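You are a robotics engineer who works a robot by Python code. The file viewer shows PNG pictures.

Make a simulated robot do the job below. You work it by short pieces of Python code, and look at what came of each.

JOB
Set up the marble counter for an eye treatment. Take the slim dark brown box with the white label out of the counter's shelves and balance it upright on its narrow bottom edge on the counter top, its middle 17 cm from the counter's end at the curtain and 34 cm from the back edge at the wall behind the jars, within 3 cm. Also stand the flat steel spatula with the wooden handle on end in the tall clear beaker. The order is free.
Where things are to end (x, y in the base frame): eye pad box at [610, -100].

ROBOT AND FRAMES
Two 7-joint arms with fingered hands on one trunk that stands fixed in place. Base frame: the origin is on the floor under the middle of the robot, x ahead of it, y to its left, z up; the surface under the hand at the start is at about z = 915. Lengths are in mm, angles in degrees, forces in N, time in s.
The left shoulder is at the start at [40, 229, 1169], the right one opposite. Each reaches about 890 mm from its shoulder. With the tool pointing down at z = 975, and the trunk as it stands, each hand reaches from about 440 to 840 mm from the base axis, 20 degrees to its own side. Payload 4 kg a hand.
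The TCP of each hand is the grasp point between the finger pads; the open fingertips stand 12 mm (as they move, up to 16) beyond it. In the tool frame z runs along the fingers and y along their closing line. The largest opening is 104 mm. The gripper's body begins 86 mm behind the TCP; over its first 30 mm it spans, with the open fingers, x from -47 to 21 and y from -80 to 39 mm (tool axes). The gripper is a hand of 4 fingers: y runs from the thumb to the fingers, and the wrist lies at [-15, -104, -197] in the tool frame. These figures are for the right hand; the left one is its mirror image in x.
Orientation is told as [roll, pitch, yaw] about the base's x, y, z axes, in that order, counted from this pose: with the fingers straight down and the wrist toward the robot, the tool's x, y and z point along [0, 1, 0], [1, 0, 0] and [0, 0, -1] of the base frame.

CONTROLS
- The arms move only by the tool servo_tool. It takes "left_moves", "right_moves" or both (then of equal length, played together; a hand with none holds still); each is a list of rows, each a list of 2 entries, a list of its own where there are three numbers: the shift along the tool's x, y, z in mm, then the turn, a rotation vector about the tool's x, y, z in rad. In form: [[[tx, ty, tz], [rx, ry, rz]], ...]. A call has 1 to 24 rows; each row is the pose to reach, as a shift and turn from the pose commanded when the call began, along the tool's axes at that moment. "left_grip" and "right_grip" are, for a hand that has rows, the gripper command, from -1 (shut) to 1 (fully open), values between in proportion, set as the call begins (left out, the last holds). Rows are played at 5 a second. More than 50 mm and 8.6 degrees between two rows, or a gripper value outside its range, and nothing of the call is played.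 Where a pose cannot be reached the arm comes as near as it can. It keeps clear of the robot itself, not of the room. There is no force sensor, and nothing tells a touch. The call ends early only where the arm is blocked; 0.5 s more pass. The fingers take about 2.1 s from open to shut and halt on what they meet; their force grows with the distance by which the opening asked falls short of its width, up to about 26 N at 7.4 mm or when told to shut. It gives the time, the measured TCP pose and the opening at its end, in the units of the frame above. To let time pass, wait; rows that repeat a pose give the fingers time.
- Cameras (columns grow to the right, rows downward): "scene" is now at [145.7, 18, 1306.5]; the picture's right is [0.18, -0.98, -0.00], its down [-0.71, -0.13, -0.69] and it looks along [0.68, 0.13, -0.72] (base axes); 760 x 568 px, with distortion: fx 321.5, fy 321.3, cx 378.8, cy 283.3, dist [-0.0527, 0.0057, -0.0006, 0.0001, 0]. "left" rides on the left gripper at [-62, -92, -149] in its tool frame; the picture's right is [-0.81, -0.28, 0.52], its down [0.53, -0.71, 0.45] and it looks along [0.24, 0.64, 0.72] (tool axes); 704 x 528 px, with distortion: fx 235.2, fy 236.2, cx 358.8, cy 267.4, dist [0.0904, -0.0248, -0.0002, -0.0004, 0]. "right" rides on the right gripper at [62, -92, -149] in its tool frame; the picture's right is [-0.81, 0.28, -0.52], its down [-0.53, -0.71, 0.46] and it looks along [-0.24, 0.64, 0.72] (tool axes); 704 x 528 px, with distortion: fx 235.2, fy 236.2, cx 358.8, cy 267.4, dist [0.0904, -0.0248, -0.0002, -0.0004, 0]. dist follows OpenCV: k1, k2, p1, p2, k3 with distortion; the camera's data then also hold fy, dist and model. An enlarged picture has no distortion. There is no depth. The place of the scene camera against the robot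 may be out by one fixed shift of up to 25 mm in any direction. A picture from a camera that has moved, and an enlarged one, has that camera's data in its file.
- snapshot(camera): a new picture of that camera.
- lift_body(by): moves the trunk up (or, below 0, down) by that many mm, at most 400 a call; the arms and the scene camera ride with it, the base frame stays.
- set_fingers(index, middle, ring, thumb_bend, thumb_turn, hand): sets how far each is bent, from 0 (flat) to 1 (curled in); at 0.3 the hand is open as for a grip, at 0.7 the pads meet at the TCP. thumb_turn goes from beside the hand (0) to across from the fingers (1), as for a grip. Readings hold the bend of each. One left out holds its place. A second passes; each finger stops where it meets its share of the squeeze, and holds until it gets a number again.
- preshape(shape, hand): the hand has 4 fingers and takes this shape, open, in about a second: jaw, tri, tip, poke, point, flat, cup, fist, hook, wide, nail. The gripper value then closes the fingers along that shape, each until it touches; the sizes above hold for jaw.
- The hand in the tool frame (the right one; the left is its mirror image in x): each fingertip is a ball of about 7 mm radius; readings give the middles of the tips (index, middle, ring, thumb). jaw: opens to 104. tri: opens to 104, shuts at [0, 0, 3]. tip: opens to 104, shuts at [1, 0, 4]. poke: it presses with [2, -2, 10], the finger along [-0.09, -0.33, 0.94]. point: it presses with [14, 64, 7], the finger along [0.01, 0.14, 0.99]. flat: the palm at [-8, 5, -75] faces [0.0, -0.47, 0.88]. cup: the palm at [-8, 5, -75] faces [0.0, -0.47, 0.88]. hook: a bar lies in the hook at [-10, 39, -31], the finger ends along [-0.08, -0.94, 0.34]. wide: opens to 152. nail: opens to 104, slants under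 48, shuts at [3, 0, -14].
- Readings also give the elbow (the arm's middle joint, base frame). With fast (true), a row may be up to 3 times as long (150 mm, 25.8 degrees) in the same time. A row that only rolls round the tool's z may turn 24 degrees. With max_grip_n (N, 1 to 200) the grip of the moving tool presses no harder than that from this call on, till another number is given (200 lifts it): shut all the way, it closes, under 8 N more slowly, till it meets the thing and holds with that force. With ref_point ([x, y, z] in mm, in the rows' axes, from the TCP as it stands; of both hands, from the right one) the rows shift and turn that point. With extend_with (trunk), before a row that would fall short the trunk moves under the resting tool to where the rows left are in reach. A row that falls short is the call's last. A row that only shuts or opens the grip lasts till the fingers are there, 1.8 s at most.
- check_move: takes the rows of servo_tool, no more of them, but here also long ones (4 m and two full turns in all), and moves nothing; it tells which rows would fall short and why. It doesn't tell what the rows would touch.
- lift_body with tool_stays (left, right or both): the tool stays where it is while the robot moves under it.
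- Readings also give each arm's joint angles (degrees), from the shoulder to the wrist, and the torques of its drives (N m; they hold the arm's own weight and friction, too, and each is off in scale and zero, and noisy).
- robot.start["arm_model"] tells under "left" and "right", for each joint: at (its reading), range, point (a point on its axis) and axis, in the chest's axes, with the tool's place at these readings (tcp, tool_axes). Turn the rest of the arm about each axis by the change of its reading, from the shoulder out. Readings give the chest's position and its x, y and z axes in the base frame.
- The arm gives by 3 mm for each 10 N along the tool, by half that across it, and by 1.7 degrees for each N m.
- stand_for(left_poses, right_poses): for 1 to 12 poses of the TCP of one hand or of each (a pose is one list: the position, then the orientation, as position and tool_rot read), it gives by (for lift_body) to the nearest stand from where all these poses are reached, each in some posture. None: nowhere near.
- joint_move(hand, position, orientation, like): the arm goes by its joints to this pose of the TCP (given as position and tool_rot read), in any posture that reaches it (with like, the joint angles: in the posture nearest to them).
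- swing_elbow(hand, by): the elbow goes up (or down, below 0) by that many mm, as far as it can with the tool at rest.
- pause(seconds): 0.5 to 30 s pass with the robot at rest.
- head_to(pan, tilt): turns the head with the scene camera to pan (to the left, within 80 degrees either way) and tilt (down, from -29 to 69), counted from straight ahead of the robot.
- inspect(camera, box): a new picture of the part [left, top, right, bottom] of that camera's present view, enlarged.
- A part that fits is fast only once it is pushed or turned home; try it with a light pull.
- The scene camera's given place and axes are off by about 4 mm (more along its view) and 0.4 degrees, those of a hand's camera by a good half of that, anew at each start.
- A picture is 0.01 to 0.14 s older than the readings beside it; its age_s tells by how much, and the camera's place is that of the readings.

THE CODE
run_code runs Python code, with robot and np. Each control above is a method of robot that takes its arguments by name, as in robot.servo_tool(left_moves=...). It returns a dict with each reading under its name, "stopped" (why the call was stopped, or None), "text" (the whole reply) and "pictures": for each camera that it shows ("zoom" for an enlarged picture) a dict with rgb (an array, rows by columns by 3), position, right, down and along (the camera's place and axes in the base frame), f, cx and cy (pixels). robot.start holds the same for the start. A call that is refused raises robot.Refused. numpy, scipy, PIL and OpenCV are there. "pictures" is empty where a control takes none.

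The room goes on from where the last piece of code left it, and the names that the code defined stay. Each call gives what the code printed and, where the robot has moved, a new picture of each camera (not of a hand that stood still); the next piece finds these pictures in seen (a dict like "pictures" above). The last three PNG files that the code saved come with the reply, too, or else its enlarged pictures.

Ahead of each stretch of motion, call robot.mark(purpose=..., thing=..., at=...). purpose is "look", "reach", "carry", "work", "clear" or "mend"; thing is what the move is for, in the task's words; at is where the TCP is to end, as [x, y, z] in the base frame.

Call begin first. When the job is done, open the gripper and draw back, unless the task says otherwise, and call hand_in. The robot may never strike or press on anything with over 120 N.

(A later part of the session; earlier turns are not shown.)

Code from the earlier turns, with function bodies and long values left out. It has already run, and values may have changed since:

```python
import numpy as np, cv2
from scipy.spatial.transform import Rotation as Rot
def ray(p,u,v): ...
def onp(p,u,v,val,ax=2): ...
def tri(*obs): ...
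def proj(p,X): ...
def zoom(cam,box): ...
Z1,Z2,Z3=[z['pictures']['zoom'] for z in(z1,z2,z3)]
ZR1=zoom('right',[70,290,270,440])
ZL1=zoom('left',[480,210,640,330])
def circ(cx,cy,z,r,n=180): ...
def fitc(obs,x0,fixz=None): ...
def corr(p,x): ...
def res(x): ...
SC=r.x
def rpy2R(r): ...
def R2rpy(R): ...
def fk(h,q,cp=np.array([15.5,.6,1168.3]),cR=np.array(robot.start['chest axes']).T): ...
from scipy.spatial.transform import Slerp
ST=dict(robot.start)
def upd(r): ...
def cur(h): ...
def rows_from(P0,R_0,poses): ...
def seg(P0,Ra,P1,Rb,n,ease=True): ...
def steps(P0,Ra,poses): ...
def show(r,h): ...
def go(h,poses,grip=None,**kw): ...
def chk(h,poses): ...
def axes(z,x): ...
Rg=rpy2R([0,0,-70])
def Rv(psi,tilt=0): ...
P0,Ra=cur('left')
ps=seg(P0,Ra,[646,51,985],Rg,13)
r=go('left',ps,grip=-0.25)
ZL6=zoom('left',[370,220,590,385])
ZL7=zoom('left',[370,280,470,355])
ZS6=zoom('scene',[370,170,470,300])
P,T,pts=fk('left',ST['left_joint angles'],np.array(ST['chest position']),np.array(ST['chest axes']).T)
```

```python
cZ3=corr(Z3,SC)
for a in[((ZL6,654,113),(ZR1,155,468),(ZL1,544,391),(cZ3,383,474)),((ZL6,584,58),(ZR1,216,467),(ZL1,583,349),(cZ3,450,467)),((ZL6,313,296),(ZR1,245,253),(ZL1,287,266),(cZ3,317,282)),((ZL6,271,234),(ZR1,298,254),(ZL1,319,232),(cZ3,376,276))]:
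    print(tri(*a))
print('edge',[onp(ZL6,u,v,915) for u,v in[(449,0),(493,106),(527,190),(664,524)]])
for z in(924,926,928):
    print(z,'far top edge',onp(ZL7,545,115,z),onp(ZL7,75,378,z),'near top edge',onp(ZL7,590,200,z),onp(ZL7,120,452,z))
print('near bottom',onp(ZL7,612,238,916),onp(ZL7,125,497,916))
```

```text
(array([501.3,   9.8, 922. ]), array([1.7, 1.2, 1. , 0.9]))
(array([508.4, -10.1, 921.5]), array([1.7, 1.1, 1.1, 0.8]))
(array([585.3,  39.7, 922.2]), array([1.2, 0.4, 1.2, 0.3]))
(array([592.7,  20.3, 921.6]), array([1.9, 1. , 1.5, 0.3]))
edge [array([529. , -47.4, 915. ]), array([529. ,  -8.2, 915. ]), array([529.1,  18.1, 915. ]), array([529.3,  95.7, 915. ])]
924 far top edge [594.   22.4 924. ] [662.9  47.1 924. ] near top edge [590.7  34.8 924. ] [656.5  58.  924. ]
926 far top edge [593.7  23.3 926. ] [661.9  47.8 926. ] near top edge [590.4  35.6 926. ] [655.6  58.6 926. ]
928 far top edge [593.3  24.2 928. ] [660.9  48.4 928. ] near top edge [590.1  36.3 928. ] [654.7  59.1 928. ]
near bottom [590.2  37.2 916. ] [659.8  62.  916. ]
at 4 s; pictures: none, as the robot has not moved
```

```python
Rg=rpy2R([0,0,-70.3])
P0,Ra=cur('left')
G=np.array([647.6,50.4,926.0])
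r=go('left',[([647.2,50.3,960],Rg),([647.6,50.4,940],Rg),([647.6,50.4,930],Rg),(G,Rg)])
r=upd(robot.servo_tool(left_moves=[[[0,0,0],[0,0,0]]],left_grip=-1,max_grip_n=20));show(r,'left')
z=zoom('scene',[370,190,470,300]);z=zoom('left',[320,230,520,380])
```

```text
stopped None t 5.8
  position [647.8, 51.9, 927.2]
  tool_rot [0.0, 0.1, -70.2]
  width 38.5
  fingertips [[-9.1, 27.0, 4.6], [8.1, 26.9, 4.1], [24.0, -6.7, -55.9], [0.4, -28.1, 2.3]]
  bend [0.55, 0.55, 0.95, 0.55, 1.0]
  joint angles [71.5, 22.4, -62.4, 69.7, 84.6, -69.4, -31.2]
  joint torques [26.79, 0.53, 6.31, 5.41, 0.5, 0.61, 0.08]
  elbow [356.9, 337.2, 1079.4]
stopped None t 7.7
  position [647.9, 52.0, 927.3]
  tool_rot [-0.1, 0.1, -70.0]
  width 0.1
  fingertips [[-8.3, 1.7, 4.2], [9.4, 2.6, 3.3], [24.8, -7.1, -57.0], [1.2, -5.9, 2.9]]
  bend [0.7, 0.71, 0.96, 0.7, 1.0]
  joint angles [71.5, 22.5, -62.4, 69.7, 84.6, -69.4, -31.2]
  joint torques [27.19, 0.05, 6.02, 4.84, 0.54, 0.63, 0.05]
  elbow [356.9, 337.2, 1079.4]
at 8 s; pictures: scene, left, 029_zoom.png, 030_zoom.png
```

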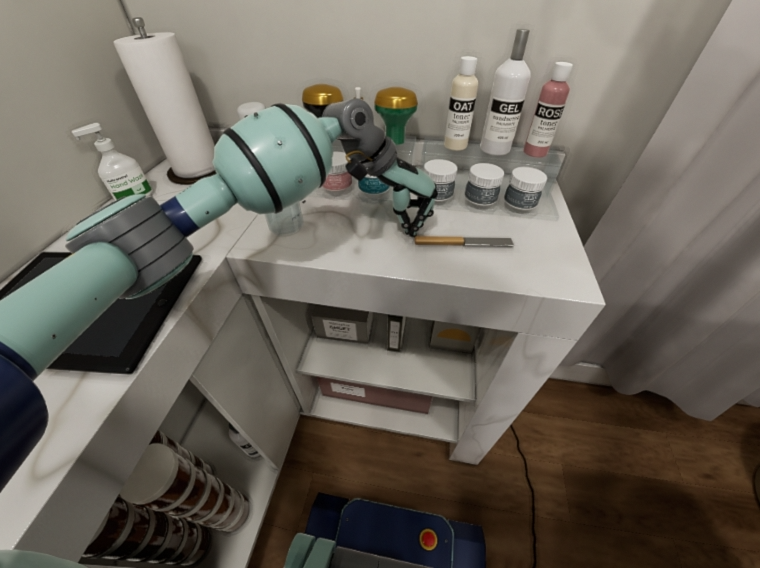

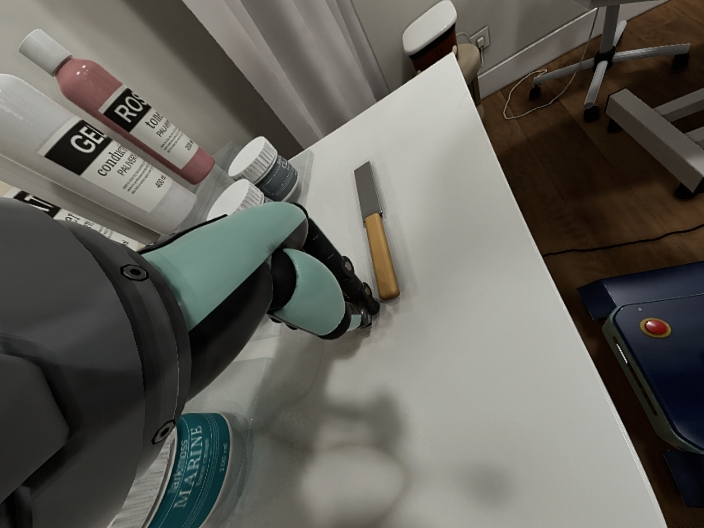

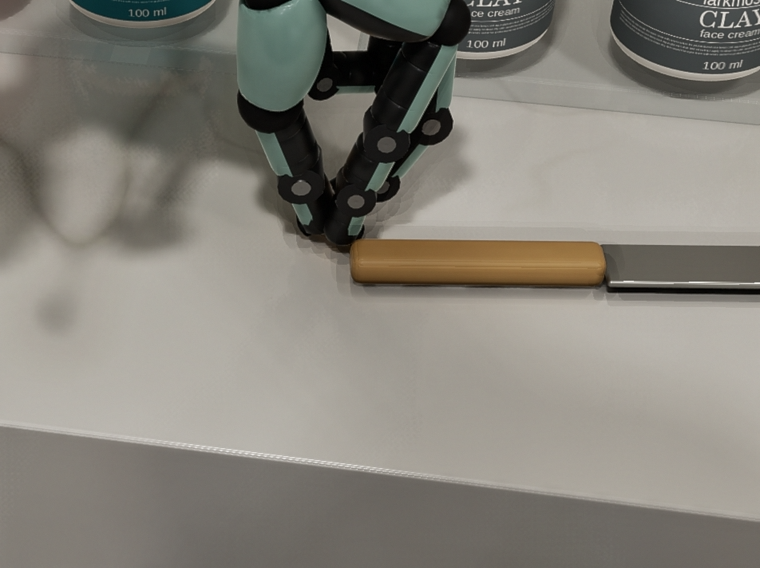

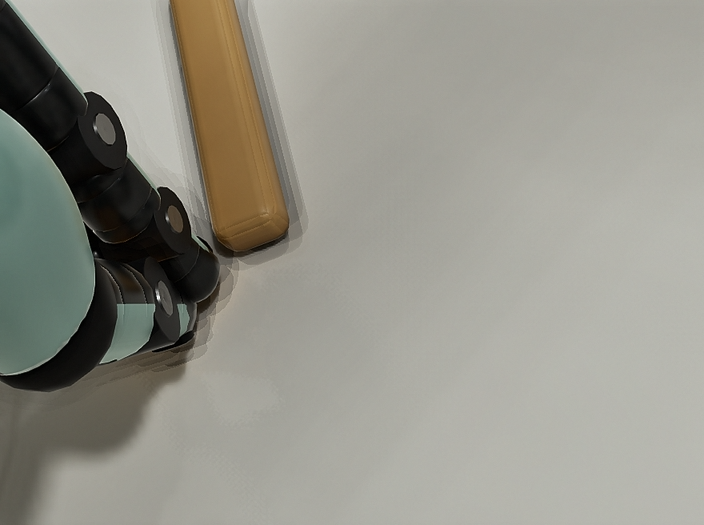

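```python
L2=seen['left']
ZL8=zoom('left',[345,260,425,340]);ZL9=zoom('left',[310,150,430,240]);ZS7=zoom('scene',[395,205,525,265])
```

```text
at 10 s; pictures: 032_zoom.png, 033_zoom.png, 034_zoom.png
```

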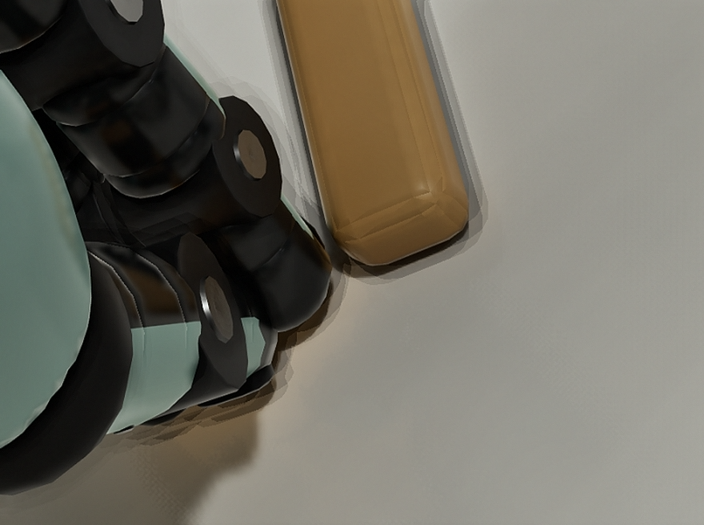

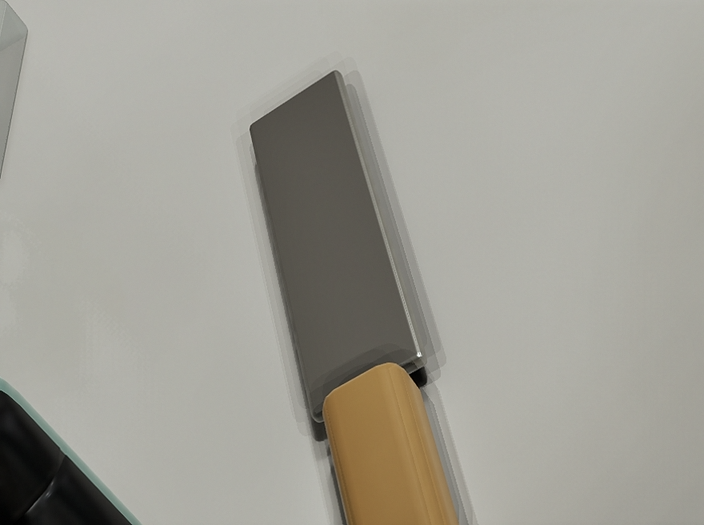

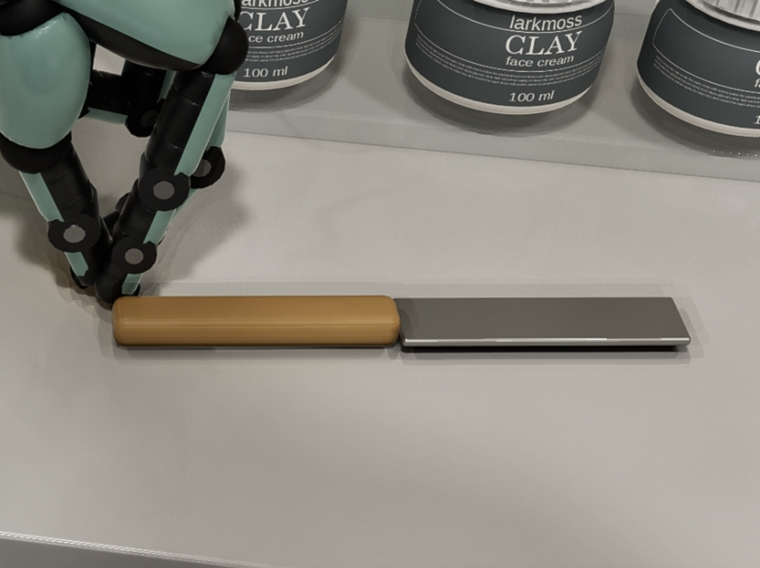

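```python
ZR5=zoom('right',[130,290,310,425]);ZS8=zoom('scene',[390,205,450,255])
```

```text
at 11 s; pictures: 035_zoom.png, 036_zoom.png
```

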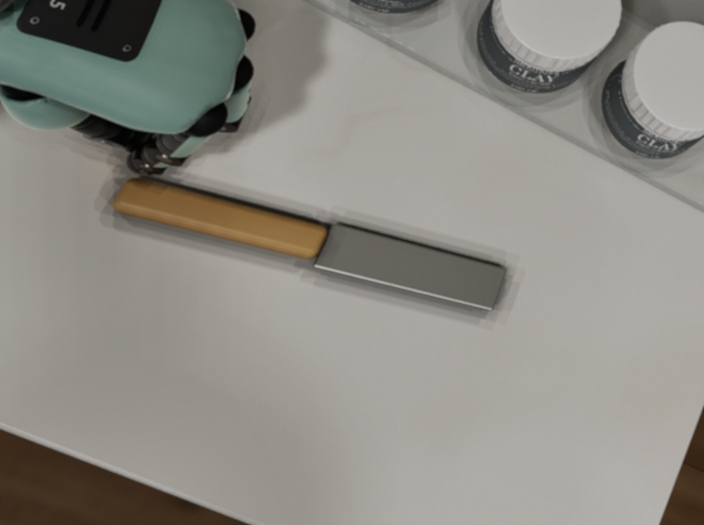

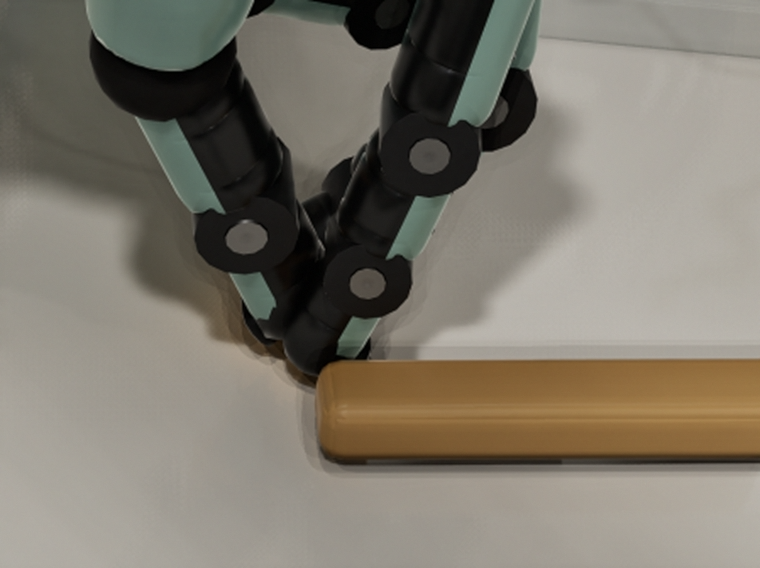

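```python
cZ7=corr(ZS7,SC);cZ8=corr(ZS8,SC)
print('tip near',tri((cZ7,690,339),(ZL9,336,70),(ZR5,491,308)))
print('tip far',tri((cZ7,672,297),(ZL9,250,125),(ZR5,505,265)))
print('root near',tri((cZ7,402,340),(ZL9,420,355),(ZR5,316,264)))
print('root far',tri((cZ7,395,299),(ZL9,311,417),(ZR5,337,224)))
print('index tip',tri((cZ8,318,345),(ZL8,291,290)))
P,T=cur('left');print([P+T@np.array(f) for f in ST['left_fingertips']])
print('end top near corner',tri((cZ8,340,412),(ZL8,436,200),(ZR5,120,203)))
# silhouette lines of the handle
def plane(p,a,b):
    o,d1=ray(p,*a);_,d2=ray(p,*b);n=np.cross(d1,d2);return o,n/np.linalg.norm(n)
sil=[(cZ8,(360,360),(750,361)),(cZ8,(360,459),(750,459)),(ZL8,(281,0),(332,225)),(ZL8,(414,0),(466,195)),(ZR5,(135,179),(322,226)),(ZR5,(120,212),(310,258))]
for s in sil:
    o,n=plane(*s);
    # line in the x-z plane at y=20
    k=n[0]**2+n[2]**2
    print('n',np.round(n*100),'x at z=915,921,927:',[round(o[0]-(n[1]*(20-o[1])+n[2]*(z-o[2]))/n[0],1) for z in(915,921,927)])
```

```text
tip near (array([ 646.2, -136.9,  923.6]), array([1.2, 1. , 1.7]))
tip far (array([ 667.1, -133. ,  923.8]), array([1.6, 1.4, 2.7]))
root near (array([630.8, -49.9, 923.1]), array([1.4, 1.3, 1.2]))
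root far (array([651.7, -47.3, 922.3]), array([0.8, 0.7, 0.5]))
index tip (array([639. ,  43.1, 923.2]), array([0., 0.]))
[array([640.7,  47.6, 923.1]), array([657.6,  52.8, 924. ]), array([668.9,  67.1, 984.3]), array([647. ,  58. , 924.4])]
end top near corner (array([619.8,  37.2, 925.3]), array([0.4, 0.8, 0.8]))
n [-61. -11. -79.] x at z=915,921,927: [np.float64(649.6), np.float64(641.8), np.float64(634.0)]
n [-63. -11. -77.] x at z=915,921,927: [np.float64(623.3), np.float64(616.0), np.float64(608.6)]
n [92. 17. 35.] x at z=915,921,927: [np.float64(639.3), np.float64(637.0), np.float64(634.7)]
n [95. 15. 27.] x at z=915,921,927: [np.float64(621.1), np.float64(619.4), np.float64(617.8)]
n [-96. -19. -21.] x at z=915,921,927: [np.float64(638.0), np.float64(636.7), np.float64(635.4)]
n [-97. -19. -18.] x at z=915,921,927: [np.float64(622.1), np.float64(621.0), np.float64(619.8)]
at 11 s; pictures: none, as the robot has not moved
```

```python
Rg=rpy2R([0,0,10])
P0,Ra=cur('left')
ps=[(P0+[2,1,12],Ra)]+seg(P0+[2,1,12],Ra,[632,6,975],Rg,8)
ps=[(p+np.array([0,0,14*np.sin(np.pi*min(i,8)/8)**0.7 if 0<i<8 else 0]),R) for i,(p,R) in enumerate(ps)]
print(steps(P0,Ra,ps),[p for p,_ in ps])
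chk('left',ps+[([632,6,925],Rg),([632,6,1000],Rg),([620,150,1200],Rv(60,40)),([636,296,1225],Rv(25)),([636,296,1070],Rv(25))])
```

```text
(np.float64(12.206555615733702), np.float64(12.343752581950213)) [array([649.9,  53. , 939.3]), array([648.4,  49.1, 949.4]), array([646.3,  43.5, 957.5]), array([643.7,  36.8, 964.9]), array([641. ,  29.5, 971.1]), array([638.2,  22.2, 975.9]), array([635.6,  15.5, 978.7]), array([633.5,   9.9, 979.1]), array([632.,   6., 975.])]
every row is in reach
left fingertips at the last pose, as now bent (base frame): [[640.0, 294.0, 1059.0], [636.0, 296.0, 1080.0], [575.0, 273.0, 1095.0], [636.0, 294.0, 1069.0]]
at 13 s; pictures: scene
```

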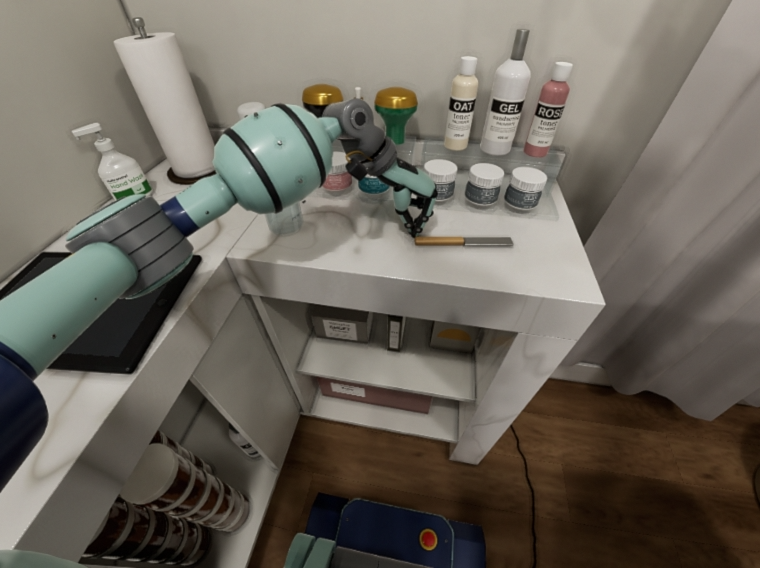

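```python
robot.mark(purpose='mend',thing='flat steel spatula with the wooden handle',at=[632,6,925])
P0,Ra=cur('left')
P1=P0+[2,1,14]
ps=seg(P1,Ra,[632,6,970],Rg,12)
ps=[(P1,Ra)]+[(np.array([p[0],p[1],P1[2]+(970-P1[2])*min(1,(i+1)/5)]),R) for i,(p,R) in enumerate(ps)]
print(steps(P0,Ra,ps))
r=go('left',ps)
r=upd(robot.preshape(shape='nail',hand='left'));show(r,'left')
P0,Ra=cur('left')
r=go('left',seg(P0,Ra,[632,6,945],Rg,7),grip=-0.48,max_grip_n=5)
ZL10=zoom('left',[310,230,470,350]);ZS9=zoom('scene',[400,180,500,260])
```

```text
(np.float64(14.177446878757825), np.float64(8.287038770441967))
stopped None t 16.1
  position [630.0, 5.9, 971.4]
  tool_rot [-0.2, -0.1, 9.8]
  width 0.1
  fingertips [[-9.8, 4.8, 4.3], [8.7, -1.0, 1.8], [24.7, -5.1, -63.1], [-1.8, 2.6, 2.0]]
  bend [0.69, 0.73, 1.0, 0.7, 1.0]
  joint angles [76.9, 13.4, -70.6, 87.3, 38.7, -95.6, 72.7]
  joint torques [25.86, -0.79, 5.84, 3.9, -0.92, 0.28, 0.03]
  elbow [375.5, 281.8, 1097.1]
stopped None t 17.1
  position [630.8, 5.8, 971.2]
  tool_rot [-0.2, -0.1, 9.9]
  width 94.9
  fingertips [[-3.4, 54.4, 3.7], [10.8, -5.2, -44.4], [24.8, -7.4, -55.6], [0.0, -53.9, 3.3]]
  bend [0.33, 0.92, 0.96, 0.34, 0.98]
  joint angles [76.9, 13.3, -70.6, 87.2, 38.7, -95.6, 72.8]
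  joint torques [26.1, -1.03, 6.28, 3.65, -0.91, 0.16, 0.06]
  elbow [375.7, 279.6, 1100.1]
stopped None t 19.1
  position [631.9, 4.8, 945.1]
  tool_rot [-0.2, -0.1, 9.9]
  width 27.9
  fingertips [[-1.3, 20.5, -13.0], [9.3, -4.1, -47.0], [24.8, -7.4, -55.6], [-2.4, -22.0, -15.1]]
  bend [0.71, 0.93, 0.95, 0.5, 1.0]
  joint angles [74.4, 13.5, -72.3, 86.6, 36.6, -92.9, 73.8]
  joint torques [25.46, -1.47, 5.95, 3.76, -0.91, 0.11, 0.05]
  elbow [371.3, 279.4, 1088.6]
at 19 s; pictures: scene, left, 042_zoom.png, 043_zoom.png
```

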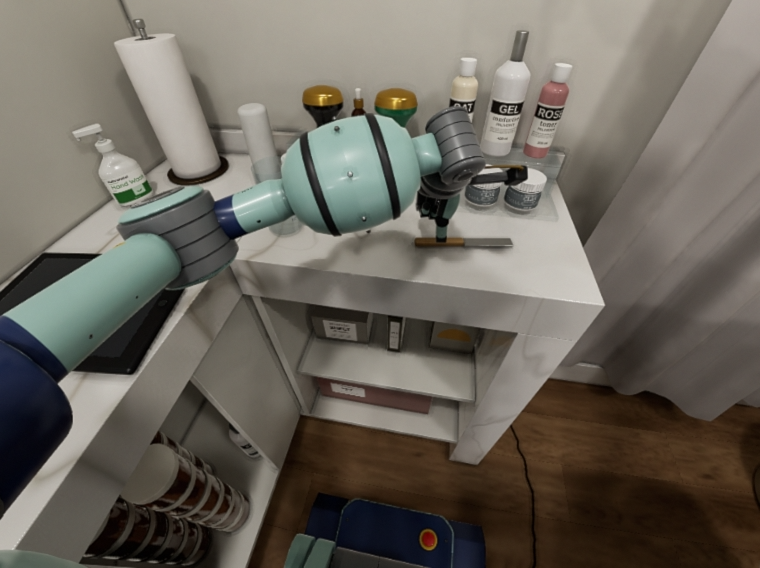

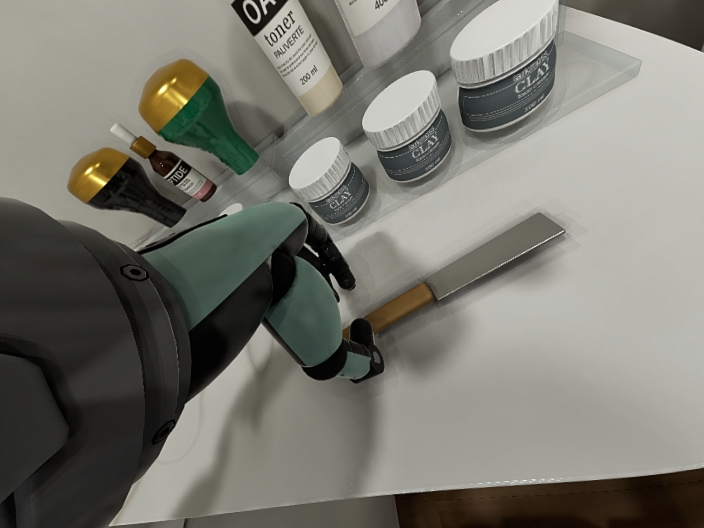

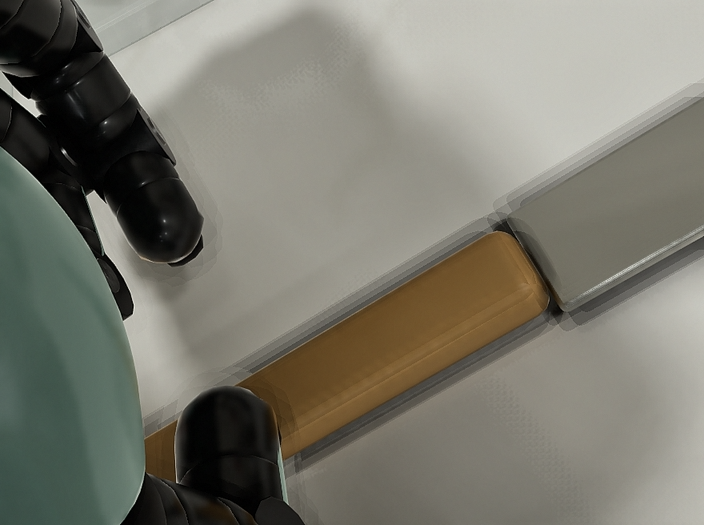

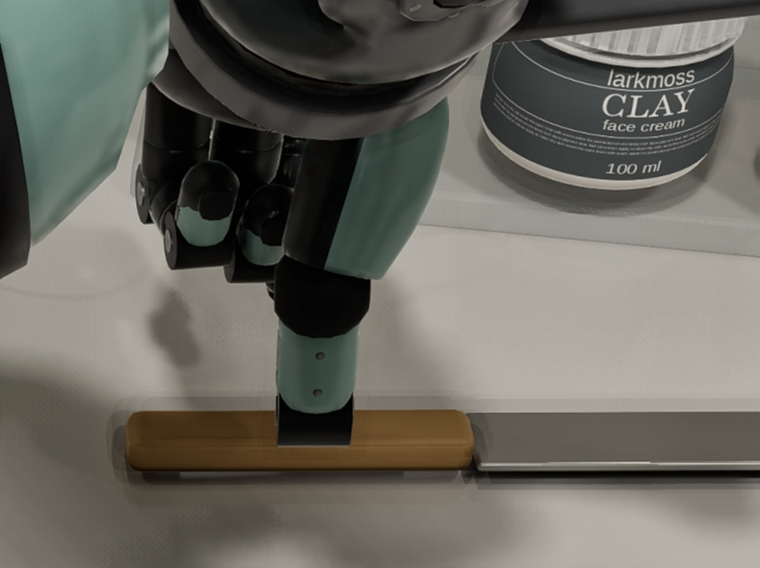

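```python
P,T=cur('left')
for nm,(u,v),z in[('root near',(564,307),922.5),('root far',(506,220),922.5),('far top',(490,232),925.5),('far top2',(245,381),925.5),('near bot',(540,314),917),('near bot2',(290,457),917)]:
    X=onp(ZL10,u,v,z);print(nm,X,T.T@(X-P))
print(proj(ZL10,[P+T@np.array(f) for f in ST['left_fingertips']]))
print(proj(corr(ZS9,SC),[P+T@np.array(f) for f in ST['left_fingertips']]))
ZR6=zoom('right',[130,290,310,425])
```

```text
root near [631.3 -50.9 922.5] [-54.7 -10.2  22.8]
root far [651.3 -46.6 922.5] [-53.9  10.2  22.8]
far top [648.5 -43.7 925.5] [-50.6   8.   19.8]
far top2 [638.3   9.8 925.5] [ 3.9  7.1 19.6]
near bot [634.2 -45.9 917. ] [-50.2  -6.5  28.3]
near bot2 [624.4   7.1 917. ] [ 3.7 -7.  28.1]
[[ 155.3  247.2]
 [   1.7  323.7]
 [-123.   378. ]
 [ 220.9  455.4]]
[[282.  276.4]
 [266.6 218. ]
 [206.4 194.9]
 [307.4 371.1]]
at 19 s; pictures: 045_zoom.png
```

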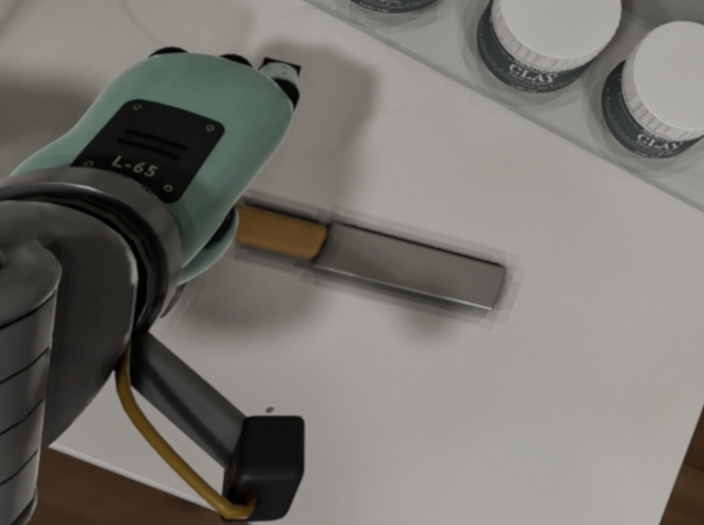

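```python
G=np.array([631.2,7.5,907.5])
r=go('left',[([631.2,7,930],Rg),([631.2,7.5,918],Rg),([631.2,7.5,911],Rg),(G,Rg)])
ZL11=zoom('left',[310,230,470,350]);ZS10=zoom('scene',[400,195,480,260])
P,T=cur('left');print([P+T@np.array(f) for f in ST['left_fingertips']])
```

```text
stopped None t 20.3
  position [631.1, 8.5, 908.2]
  tool_rot [0.3, -0.1, 10.0]
  width 27.5
  fingertips [[-1.3, 20.5, -13.0], [9.5, -4.2, -48.3], [24.8, -7.4, -55.6], [-1.7, -21.5, -14.7]]
  bend [0.71, 0.93, 0.95, 0.5, 1.0]
  joint angles [71.1, 13.8, -73.9, 86.0, 33.7, -90.3, 74.5]
  joint torques [23.53, -1.11, 5.6, 4.57, -0.45, 0.27, 0.03]
  elbow [367.2, 285.6, 1069.8]
[array([651.5,  10.7, 921.2]), array([625.3,  16.9, 956.5]), array([619.5,  31.3, 963.9]), array([610.2,   3. , 922.9])]
at 20 s; pictures: scene, left, 047_zoom.png, 048_zoom.png
```

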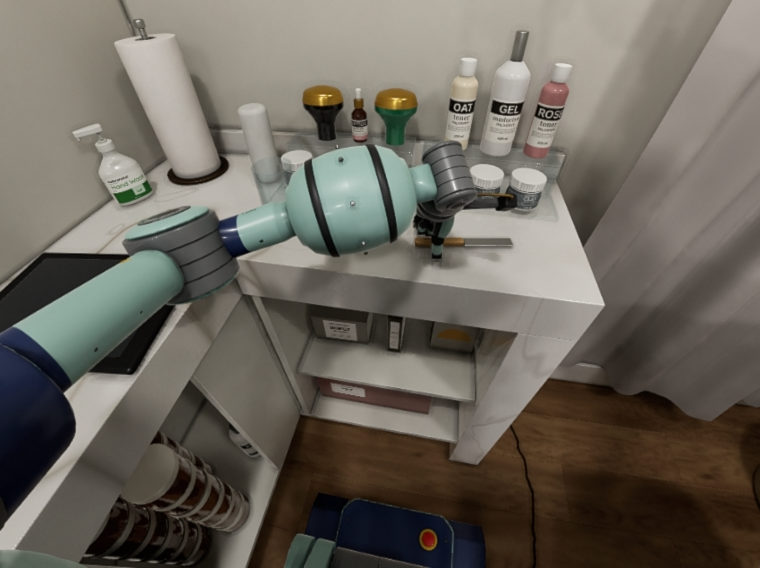

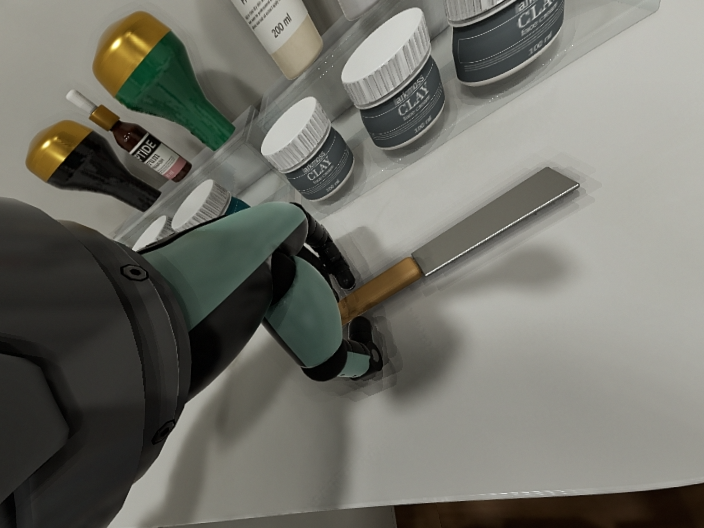

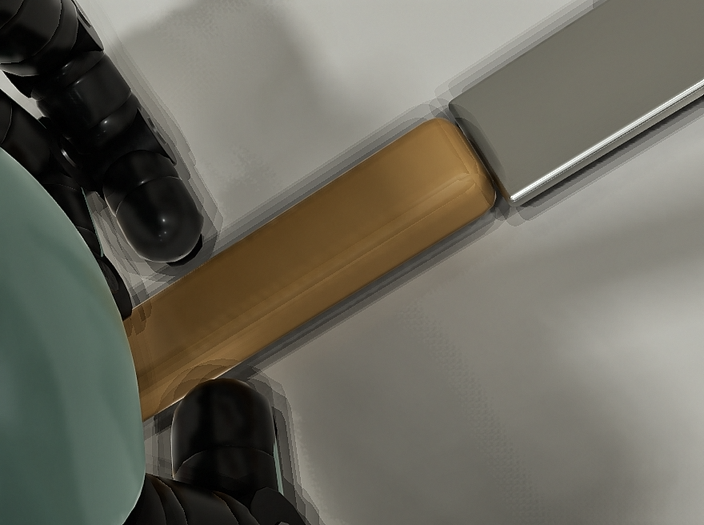

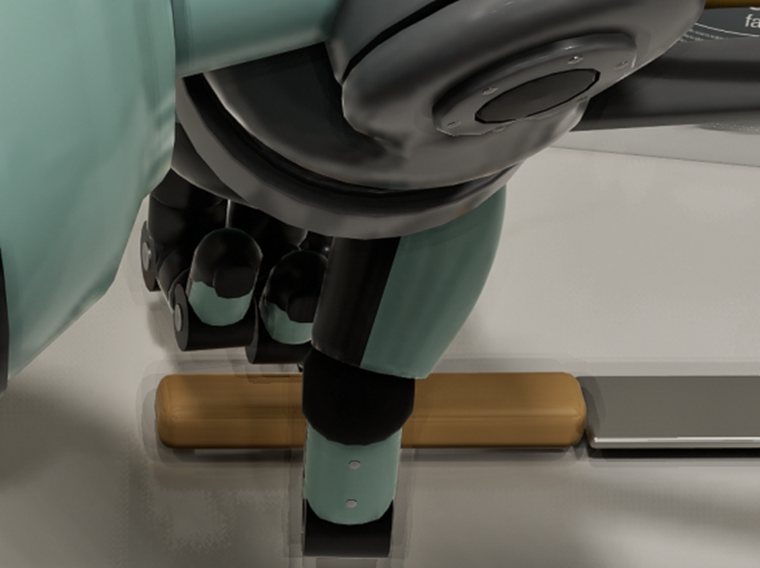

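```python
r=upd(robot.servo_tool(left_moves=[[[0,0,1.0],[0,0,0]]]*7,left_grip=-1,max_grip_n=5));show(r,'left')
ZL11=zoom('left',[310,200,470,350]);ZS10=zoom('scene',[400,195,520,280])
```

```text
stopped None t 22.2
  position [631.7, 9.7, 908.3]
  tool_rot [0.2, -0.2, 10.0]
  width 12.7
  fingertips [[-3.8, 13.3, -13.9], [8.0, -4.8, -53.5], [24.9, -6.7, -62.0], [-2.6, -14.9, -14.8]]
  bend [0.74, 0.98, 1.0, 0.5, 1.0]
  joint angles [71.1, 13.9, -73.8, 85.9, 33.6, -90.2, 74.4]
  joint torques [22.17, -1.38, 5.58, 3.96, -0.03, -0.14, -0.01]
  elbow [367.2, 285.6, 1069.8]
at 22 s; pictures: scene, left, 051_zoom.png, 052_zoom.png
```

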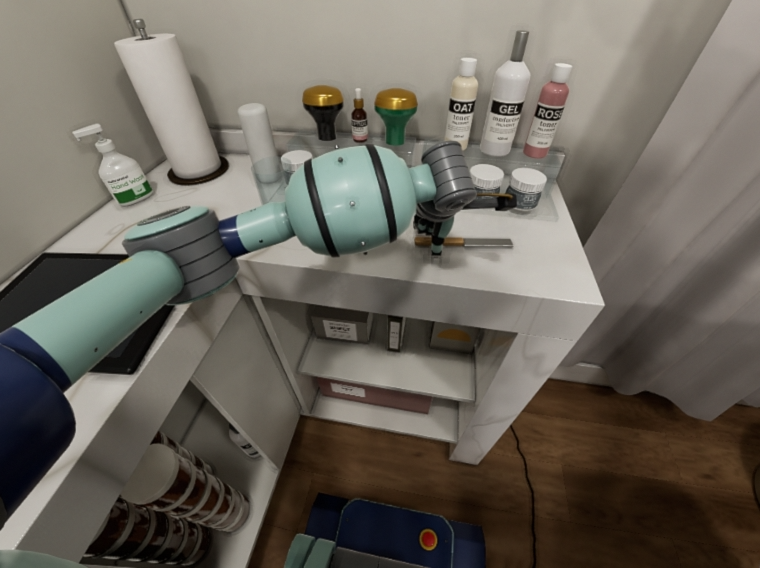

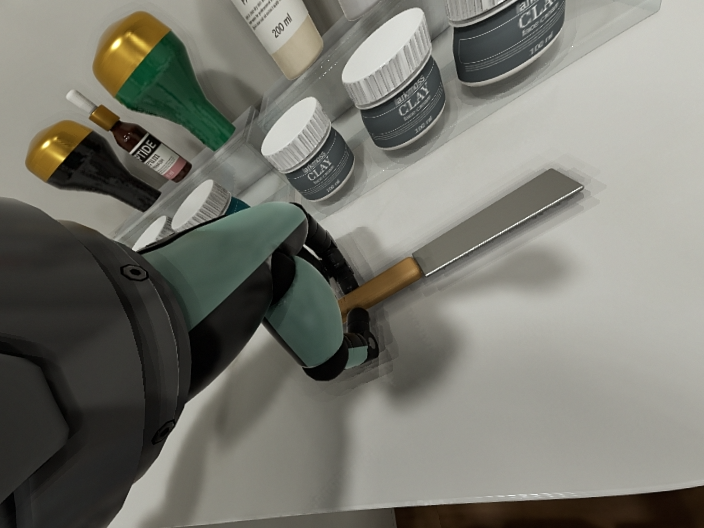

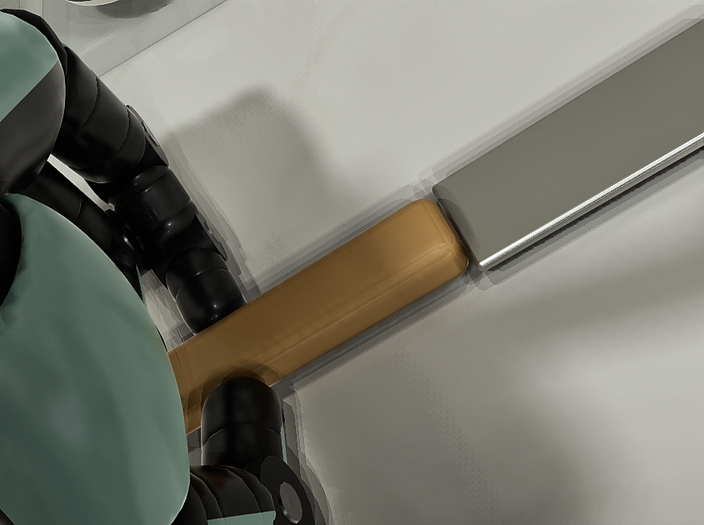

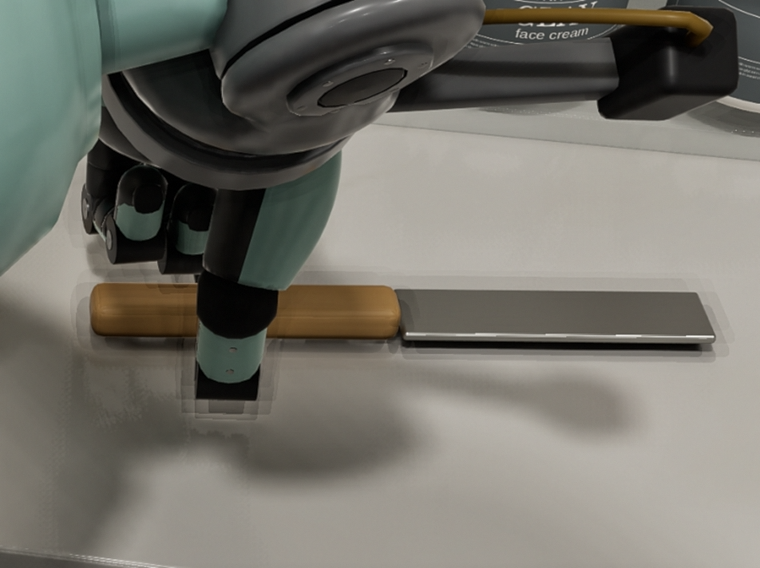

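```python
robot.mark(purpose='carry',thing='flat steel spatula with the wooden handle',at=[636,296,1070])
r=upd(robot.servo_tool(left_moves=[[[0,0,-d],[0,0,0]] for d in(5,12,20,28,36,45,55)]));show(r,'left')
ZL11=zoom('left',[310,140,620,400]);ZS10=zoom('scene',[400,175,540,280])
```

```text
stopped None t 24.0
  position [630.7, 8.9, 959.6]
  tool_rot [0.3, -0.1, 10.0]
  width 11.8
  fingertips [[-3.8, 13.3, -13.9], [8.1, -3.1, -56.9], [25.4, -4.6, -64.2], [-1.8, -14.8, -15.2]]
  bend [0.74, 1.0, 1.0, 0.5, 1.0]
  joint angles [75.9, 13.6, -71.6, 87.0, 37.8, -94.6, 72.9]
  joint torques [26.13, -1.35, 6.3, 3.59, -0.86, 0.13, -0.03]
  elbow [374.2, 281.5, 1095.4]
at 24 s; pictures: scene, left, 055_zoom.png, 056_zoom.png
```

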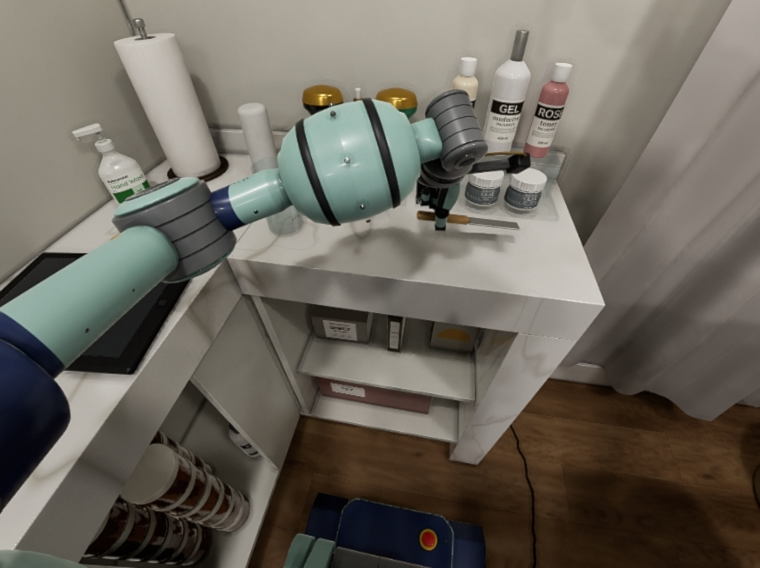

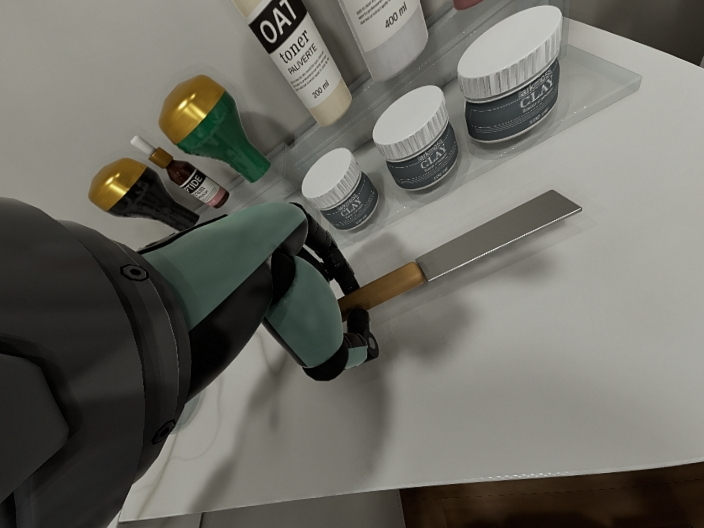

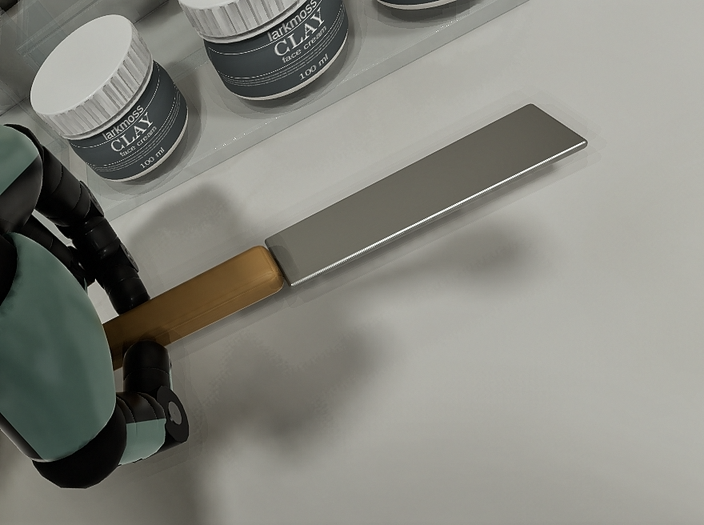

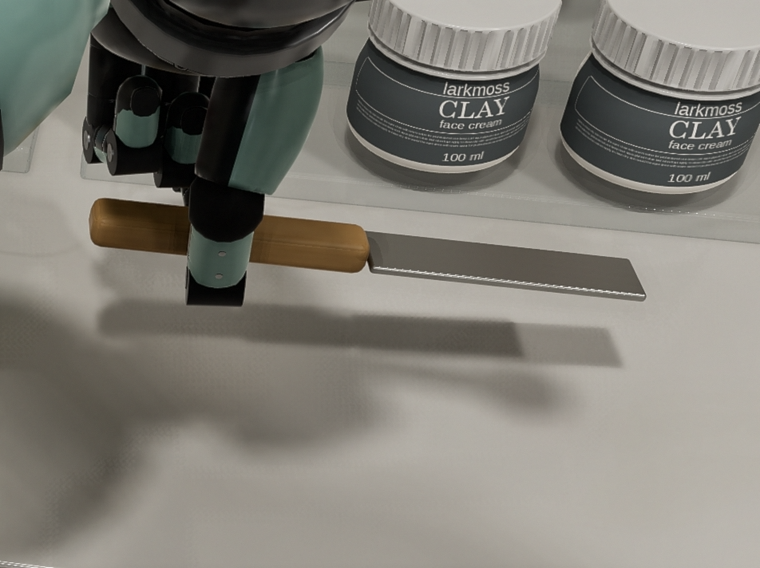

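```python
P,T=cur('left');c=corr(ZS10,SC)
pts=[tri((c,646,297),(ZL11,588,143)),tri((c,628,258),(ZL11,529,103)),tri((c,372,268),(ZL11,291,283)),tri((c,369,233),(ZL11,266,239))]
for X,e in pts: print(X,e,T.T@(X-P))
tipT=T.T@((pts[0][0]+pts[1][0])/2-P);rootT=T.T@((pts[2][0]+pts[3][0])/2-P)
dT=(tipT-rootT)/np.linalg.norm(tipT-rootT);print(tipT,rootT,dT*100)
def spline(keys,n,ease=0.6):
    from scipy.interpolate import CubicSpline
    from scipy.spatial.transform import RotationSpline
    ts=np.array([k[0] for k in keys],float)
    cs=CubicSpline(ts,np.array([k[1] for k in keys],float),bc_type='natural');rs=RotationSpline(ts,Rot.from_matrix([k[2] for k in keys]))
    out=[]
    for i in range(1,n+1):
        s=i/n;s=(1-ease)*s+ease*(3*s*s-2*s**3);t=ts[0]+s*(ts[-1]-ts[0]);out.append((cs(t),rs(t).as_matrix()))
    return out
Rb=Rv(25,6)
sl=Slerp([0,1],Rot.from_matrix([T,Rb]))
Pb=np.array([635,296,1047+25])-Rb@tipT;print(Pb)
ps=spline([(0,P,T),(0.3,[622,50,1075],sl(.25).as_matrix()),(0.65,[625,170,1195],sl(.66).as_matrix()),(1,Pb,Rb)],22)
print(steps(P,T,ps))
for p,R in ps: print(p,p+R@tipT,p+R@np.array([15,-104,-197]),p+R@np.array([-62,-92,-149]))
chk('left',ps)
```

```text
[ 642.9 -138.   959.7] [0.2 0.2] [-146.8  -13.5   -0.9]
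[ 664.8 -134.8  959.2] [0.3 0.3] [-147.5    8.6   -0.4]
[632.6 -49.2 967.6] [0.4 0.4] [-57.5  -8.2  -8.3]
[650.6 -47.4 969.3] [1.3 1.3] [-58.9   9.8 -10. ]
[-147.1   -2.4   -0.6] [-58.2   0.8  -9.2] [-99.5  -3.6   9.6]
[ 650.5  300.6 1218.2]
(np.float64(30.066272458263107), np.float64(7.780833829460567))
[630.   10.8 967.8] [ 650.4 -134.8  964.4] [ 522.1    3.6 1163.2] [ 546.6  -69.1 1113.4]
[629.   13.4 978.6] [ 646.  -132.5  970.9] [ 517.8    2.7 1171.9] [ 541.3  -69.  1120.2]
[627.8  16.7 991.8] [ 640.9 -129.3  978.9] [ 512.5    2.1 1182.4] [ 535.1  -68.3 1128.4]
[ 626.5   21.  1007. ] [ 635.1 -124.7  988.1] [ 506.5    2.1 1194.3] [ 528.   -66.7 1137.8]
[ 625.2   26.5 1024.1] [ 628.9 -118.3  998.3] [ 499.6    3.2 1207.3] [ 520.1  -63.5 1148.1]
[ 623.8   33.8 1043. ] [ 622.3 -109.4 1009.2] [ 492.     5.9 1221. ] [ 511.4  -58.2 1158.7]
[ 622.6   43.5 1063.4] [ 615.4  -96.9 1020.3] [ 483.4   11.1 1235. ] [ 501.9  -49.9 1169.3]
[ 621.6   56.4 1085.3] [ 608.2  -79.8 1031.3] [ 473.8   19.5 1248.6] [ 491.5  -37.4 1179.1]
[ 620.9   72.5 1108. ] [ 601.4  -57.4 1041.7] [ 463.4   32.1 1261. ] [ 480.7  -19.8 1187.7]
[ 620.7   91.5 1130.7] [ 595.7  -29.9 1051.3] [ 452.9   48.9 1271.7] [ 470.3    2.9 1194.5]
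[ 621.   112.5 1152.2] [ 591.6    1.8 1059.8] [ 443.    69.7 1280. ] [ 461.3   30.2 1199.5]
[ 622.   134.7 1171.5] [ 589.7   36.2 1067. ] [ 434.5   93.8 1285.6] [ 454.3   61.1 1202.5]
[ 623.7  157.3 1187.5] [ 590.1   71.7 1072.7] [ 428.   120.1 1288.4] [ 449.8   93.9 1203.5]
[ 626.1  179.3 1199.7] [ 592.7  106.5 1076.3] [ 423.8  147.2 1288.4] [ 447.9  126.9 1202.5]
[ 629.2  200.3 1208. ] [ 596.9  139.4 1078. ] [ 421.7  173.9 1286. ] [ 448.3  158.9 1199.8]
[ 632.6  219.9 1213.2] [ 602.2  170.1 1078.2] [ 421.2  199.7 1281.9] [ 450.2  189.3 1195.8]
[ 636.3  238.1 1216.2] [ 608.1  198.4 1077.3] [ 421.8  224.2 1276.8] [ 453.3  217.7 1191.1]
[ 639.8  254.7 1217.7] [ 614.3  224.2 1076. ] [ 423.2  246.9 1271.3] [ 457.   243.9 1186.3]
[ 643.2  269.4 1218.3] [ 620.4  247.1 1074.6] [ 425.   267.6 1265.8] [ 461.   267.5 1181.7]
[ 646.1  282.1 1218.4] [ 626.1  267.  1073.4] [ 427.   285.7 1260.9] [ 465.   288.2 1177.7]
[ 648.6  292.6 1218.3] [ 631.1  283.4 1072.5] [ 428.9  300.9 1256.9] [ 468.6  305.3 1174.5]
[ 650.5  300.6 1218.2] [ 635.  296. 1072.] [ 430.4  312.7 1253.8] [ 471.5  318.6 1172.2]
every row is in reach
left fingertips at the last pose, as now bent (base frame): [[643.0, 282.0, 1217.0], [599.0, 279.0, 1234.0], [594.0, 279.0, 1251.0], [631.0, 307.0, 1219.0]]
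at 24 s; pictures: scene
```

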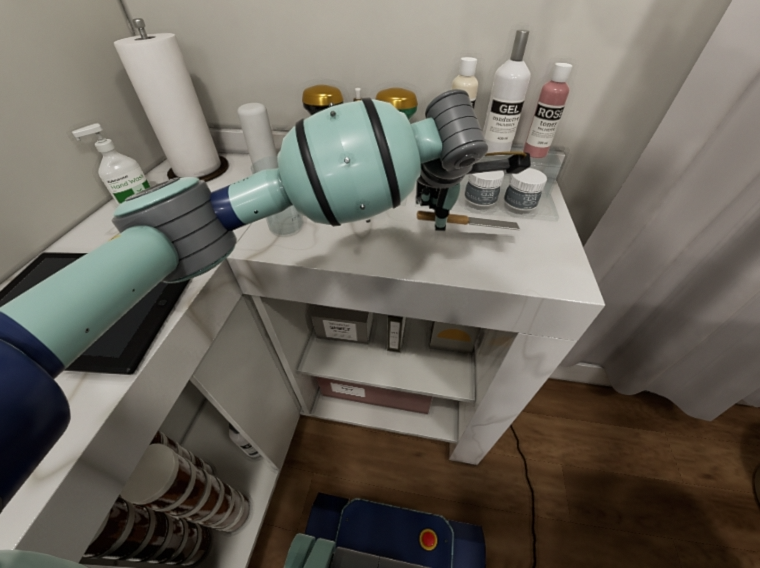

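```python
r=go('left',ps)
P,T=cur('left');print('tip exp',P+T@tipT)
ZL12=zoom('left',[310,100,650,400]);ZS11=zoom('scene',[170,20,400,250])
```

```text
stopped None t 29.0
  position [650.5, 300.8, 1219.7]
  tool_rot [83.8, -0.1, -64.8]
  width 11.5
  fingertips [[-3.7, 12.7, -13.0], [8.1, -3.1, -56.9], [25.4, -4.6, -64.2], [-2.9, -15.1, -14.8]]
  bend [0.74, 1.0, 1.0, 0.5, 1.0]
  joint angles [100.6, 67.6, -86.3, 117.9, 28.0, -41.7, -16.4]
  joint torques [17.86, -2.3, 7.01, 0.06, -0.89, 0.2, 0.09]
  elbow [197.7, 536.3, 1200.6]
tip exp [ 634.6  295.7 1073.5]
at 29 s; pictures: scene, left, 061_zoom.png, 062_zoom.png
```

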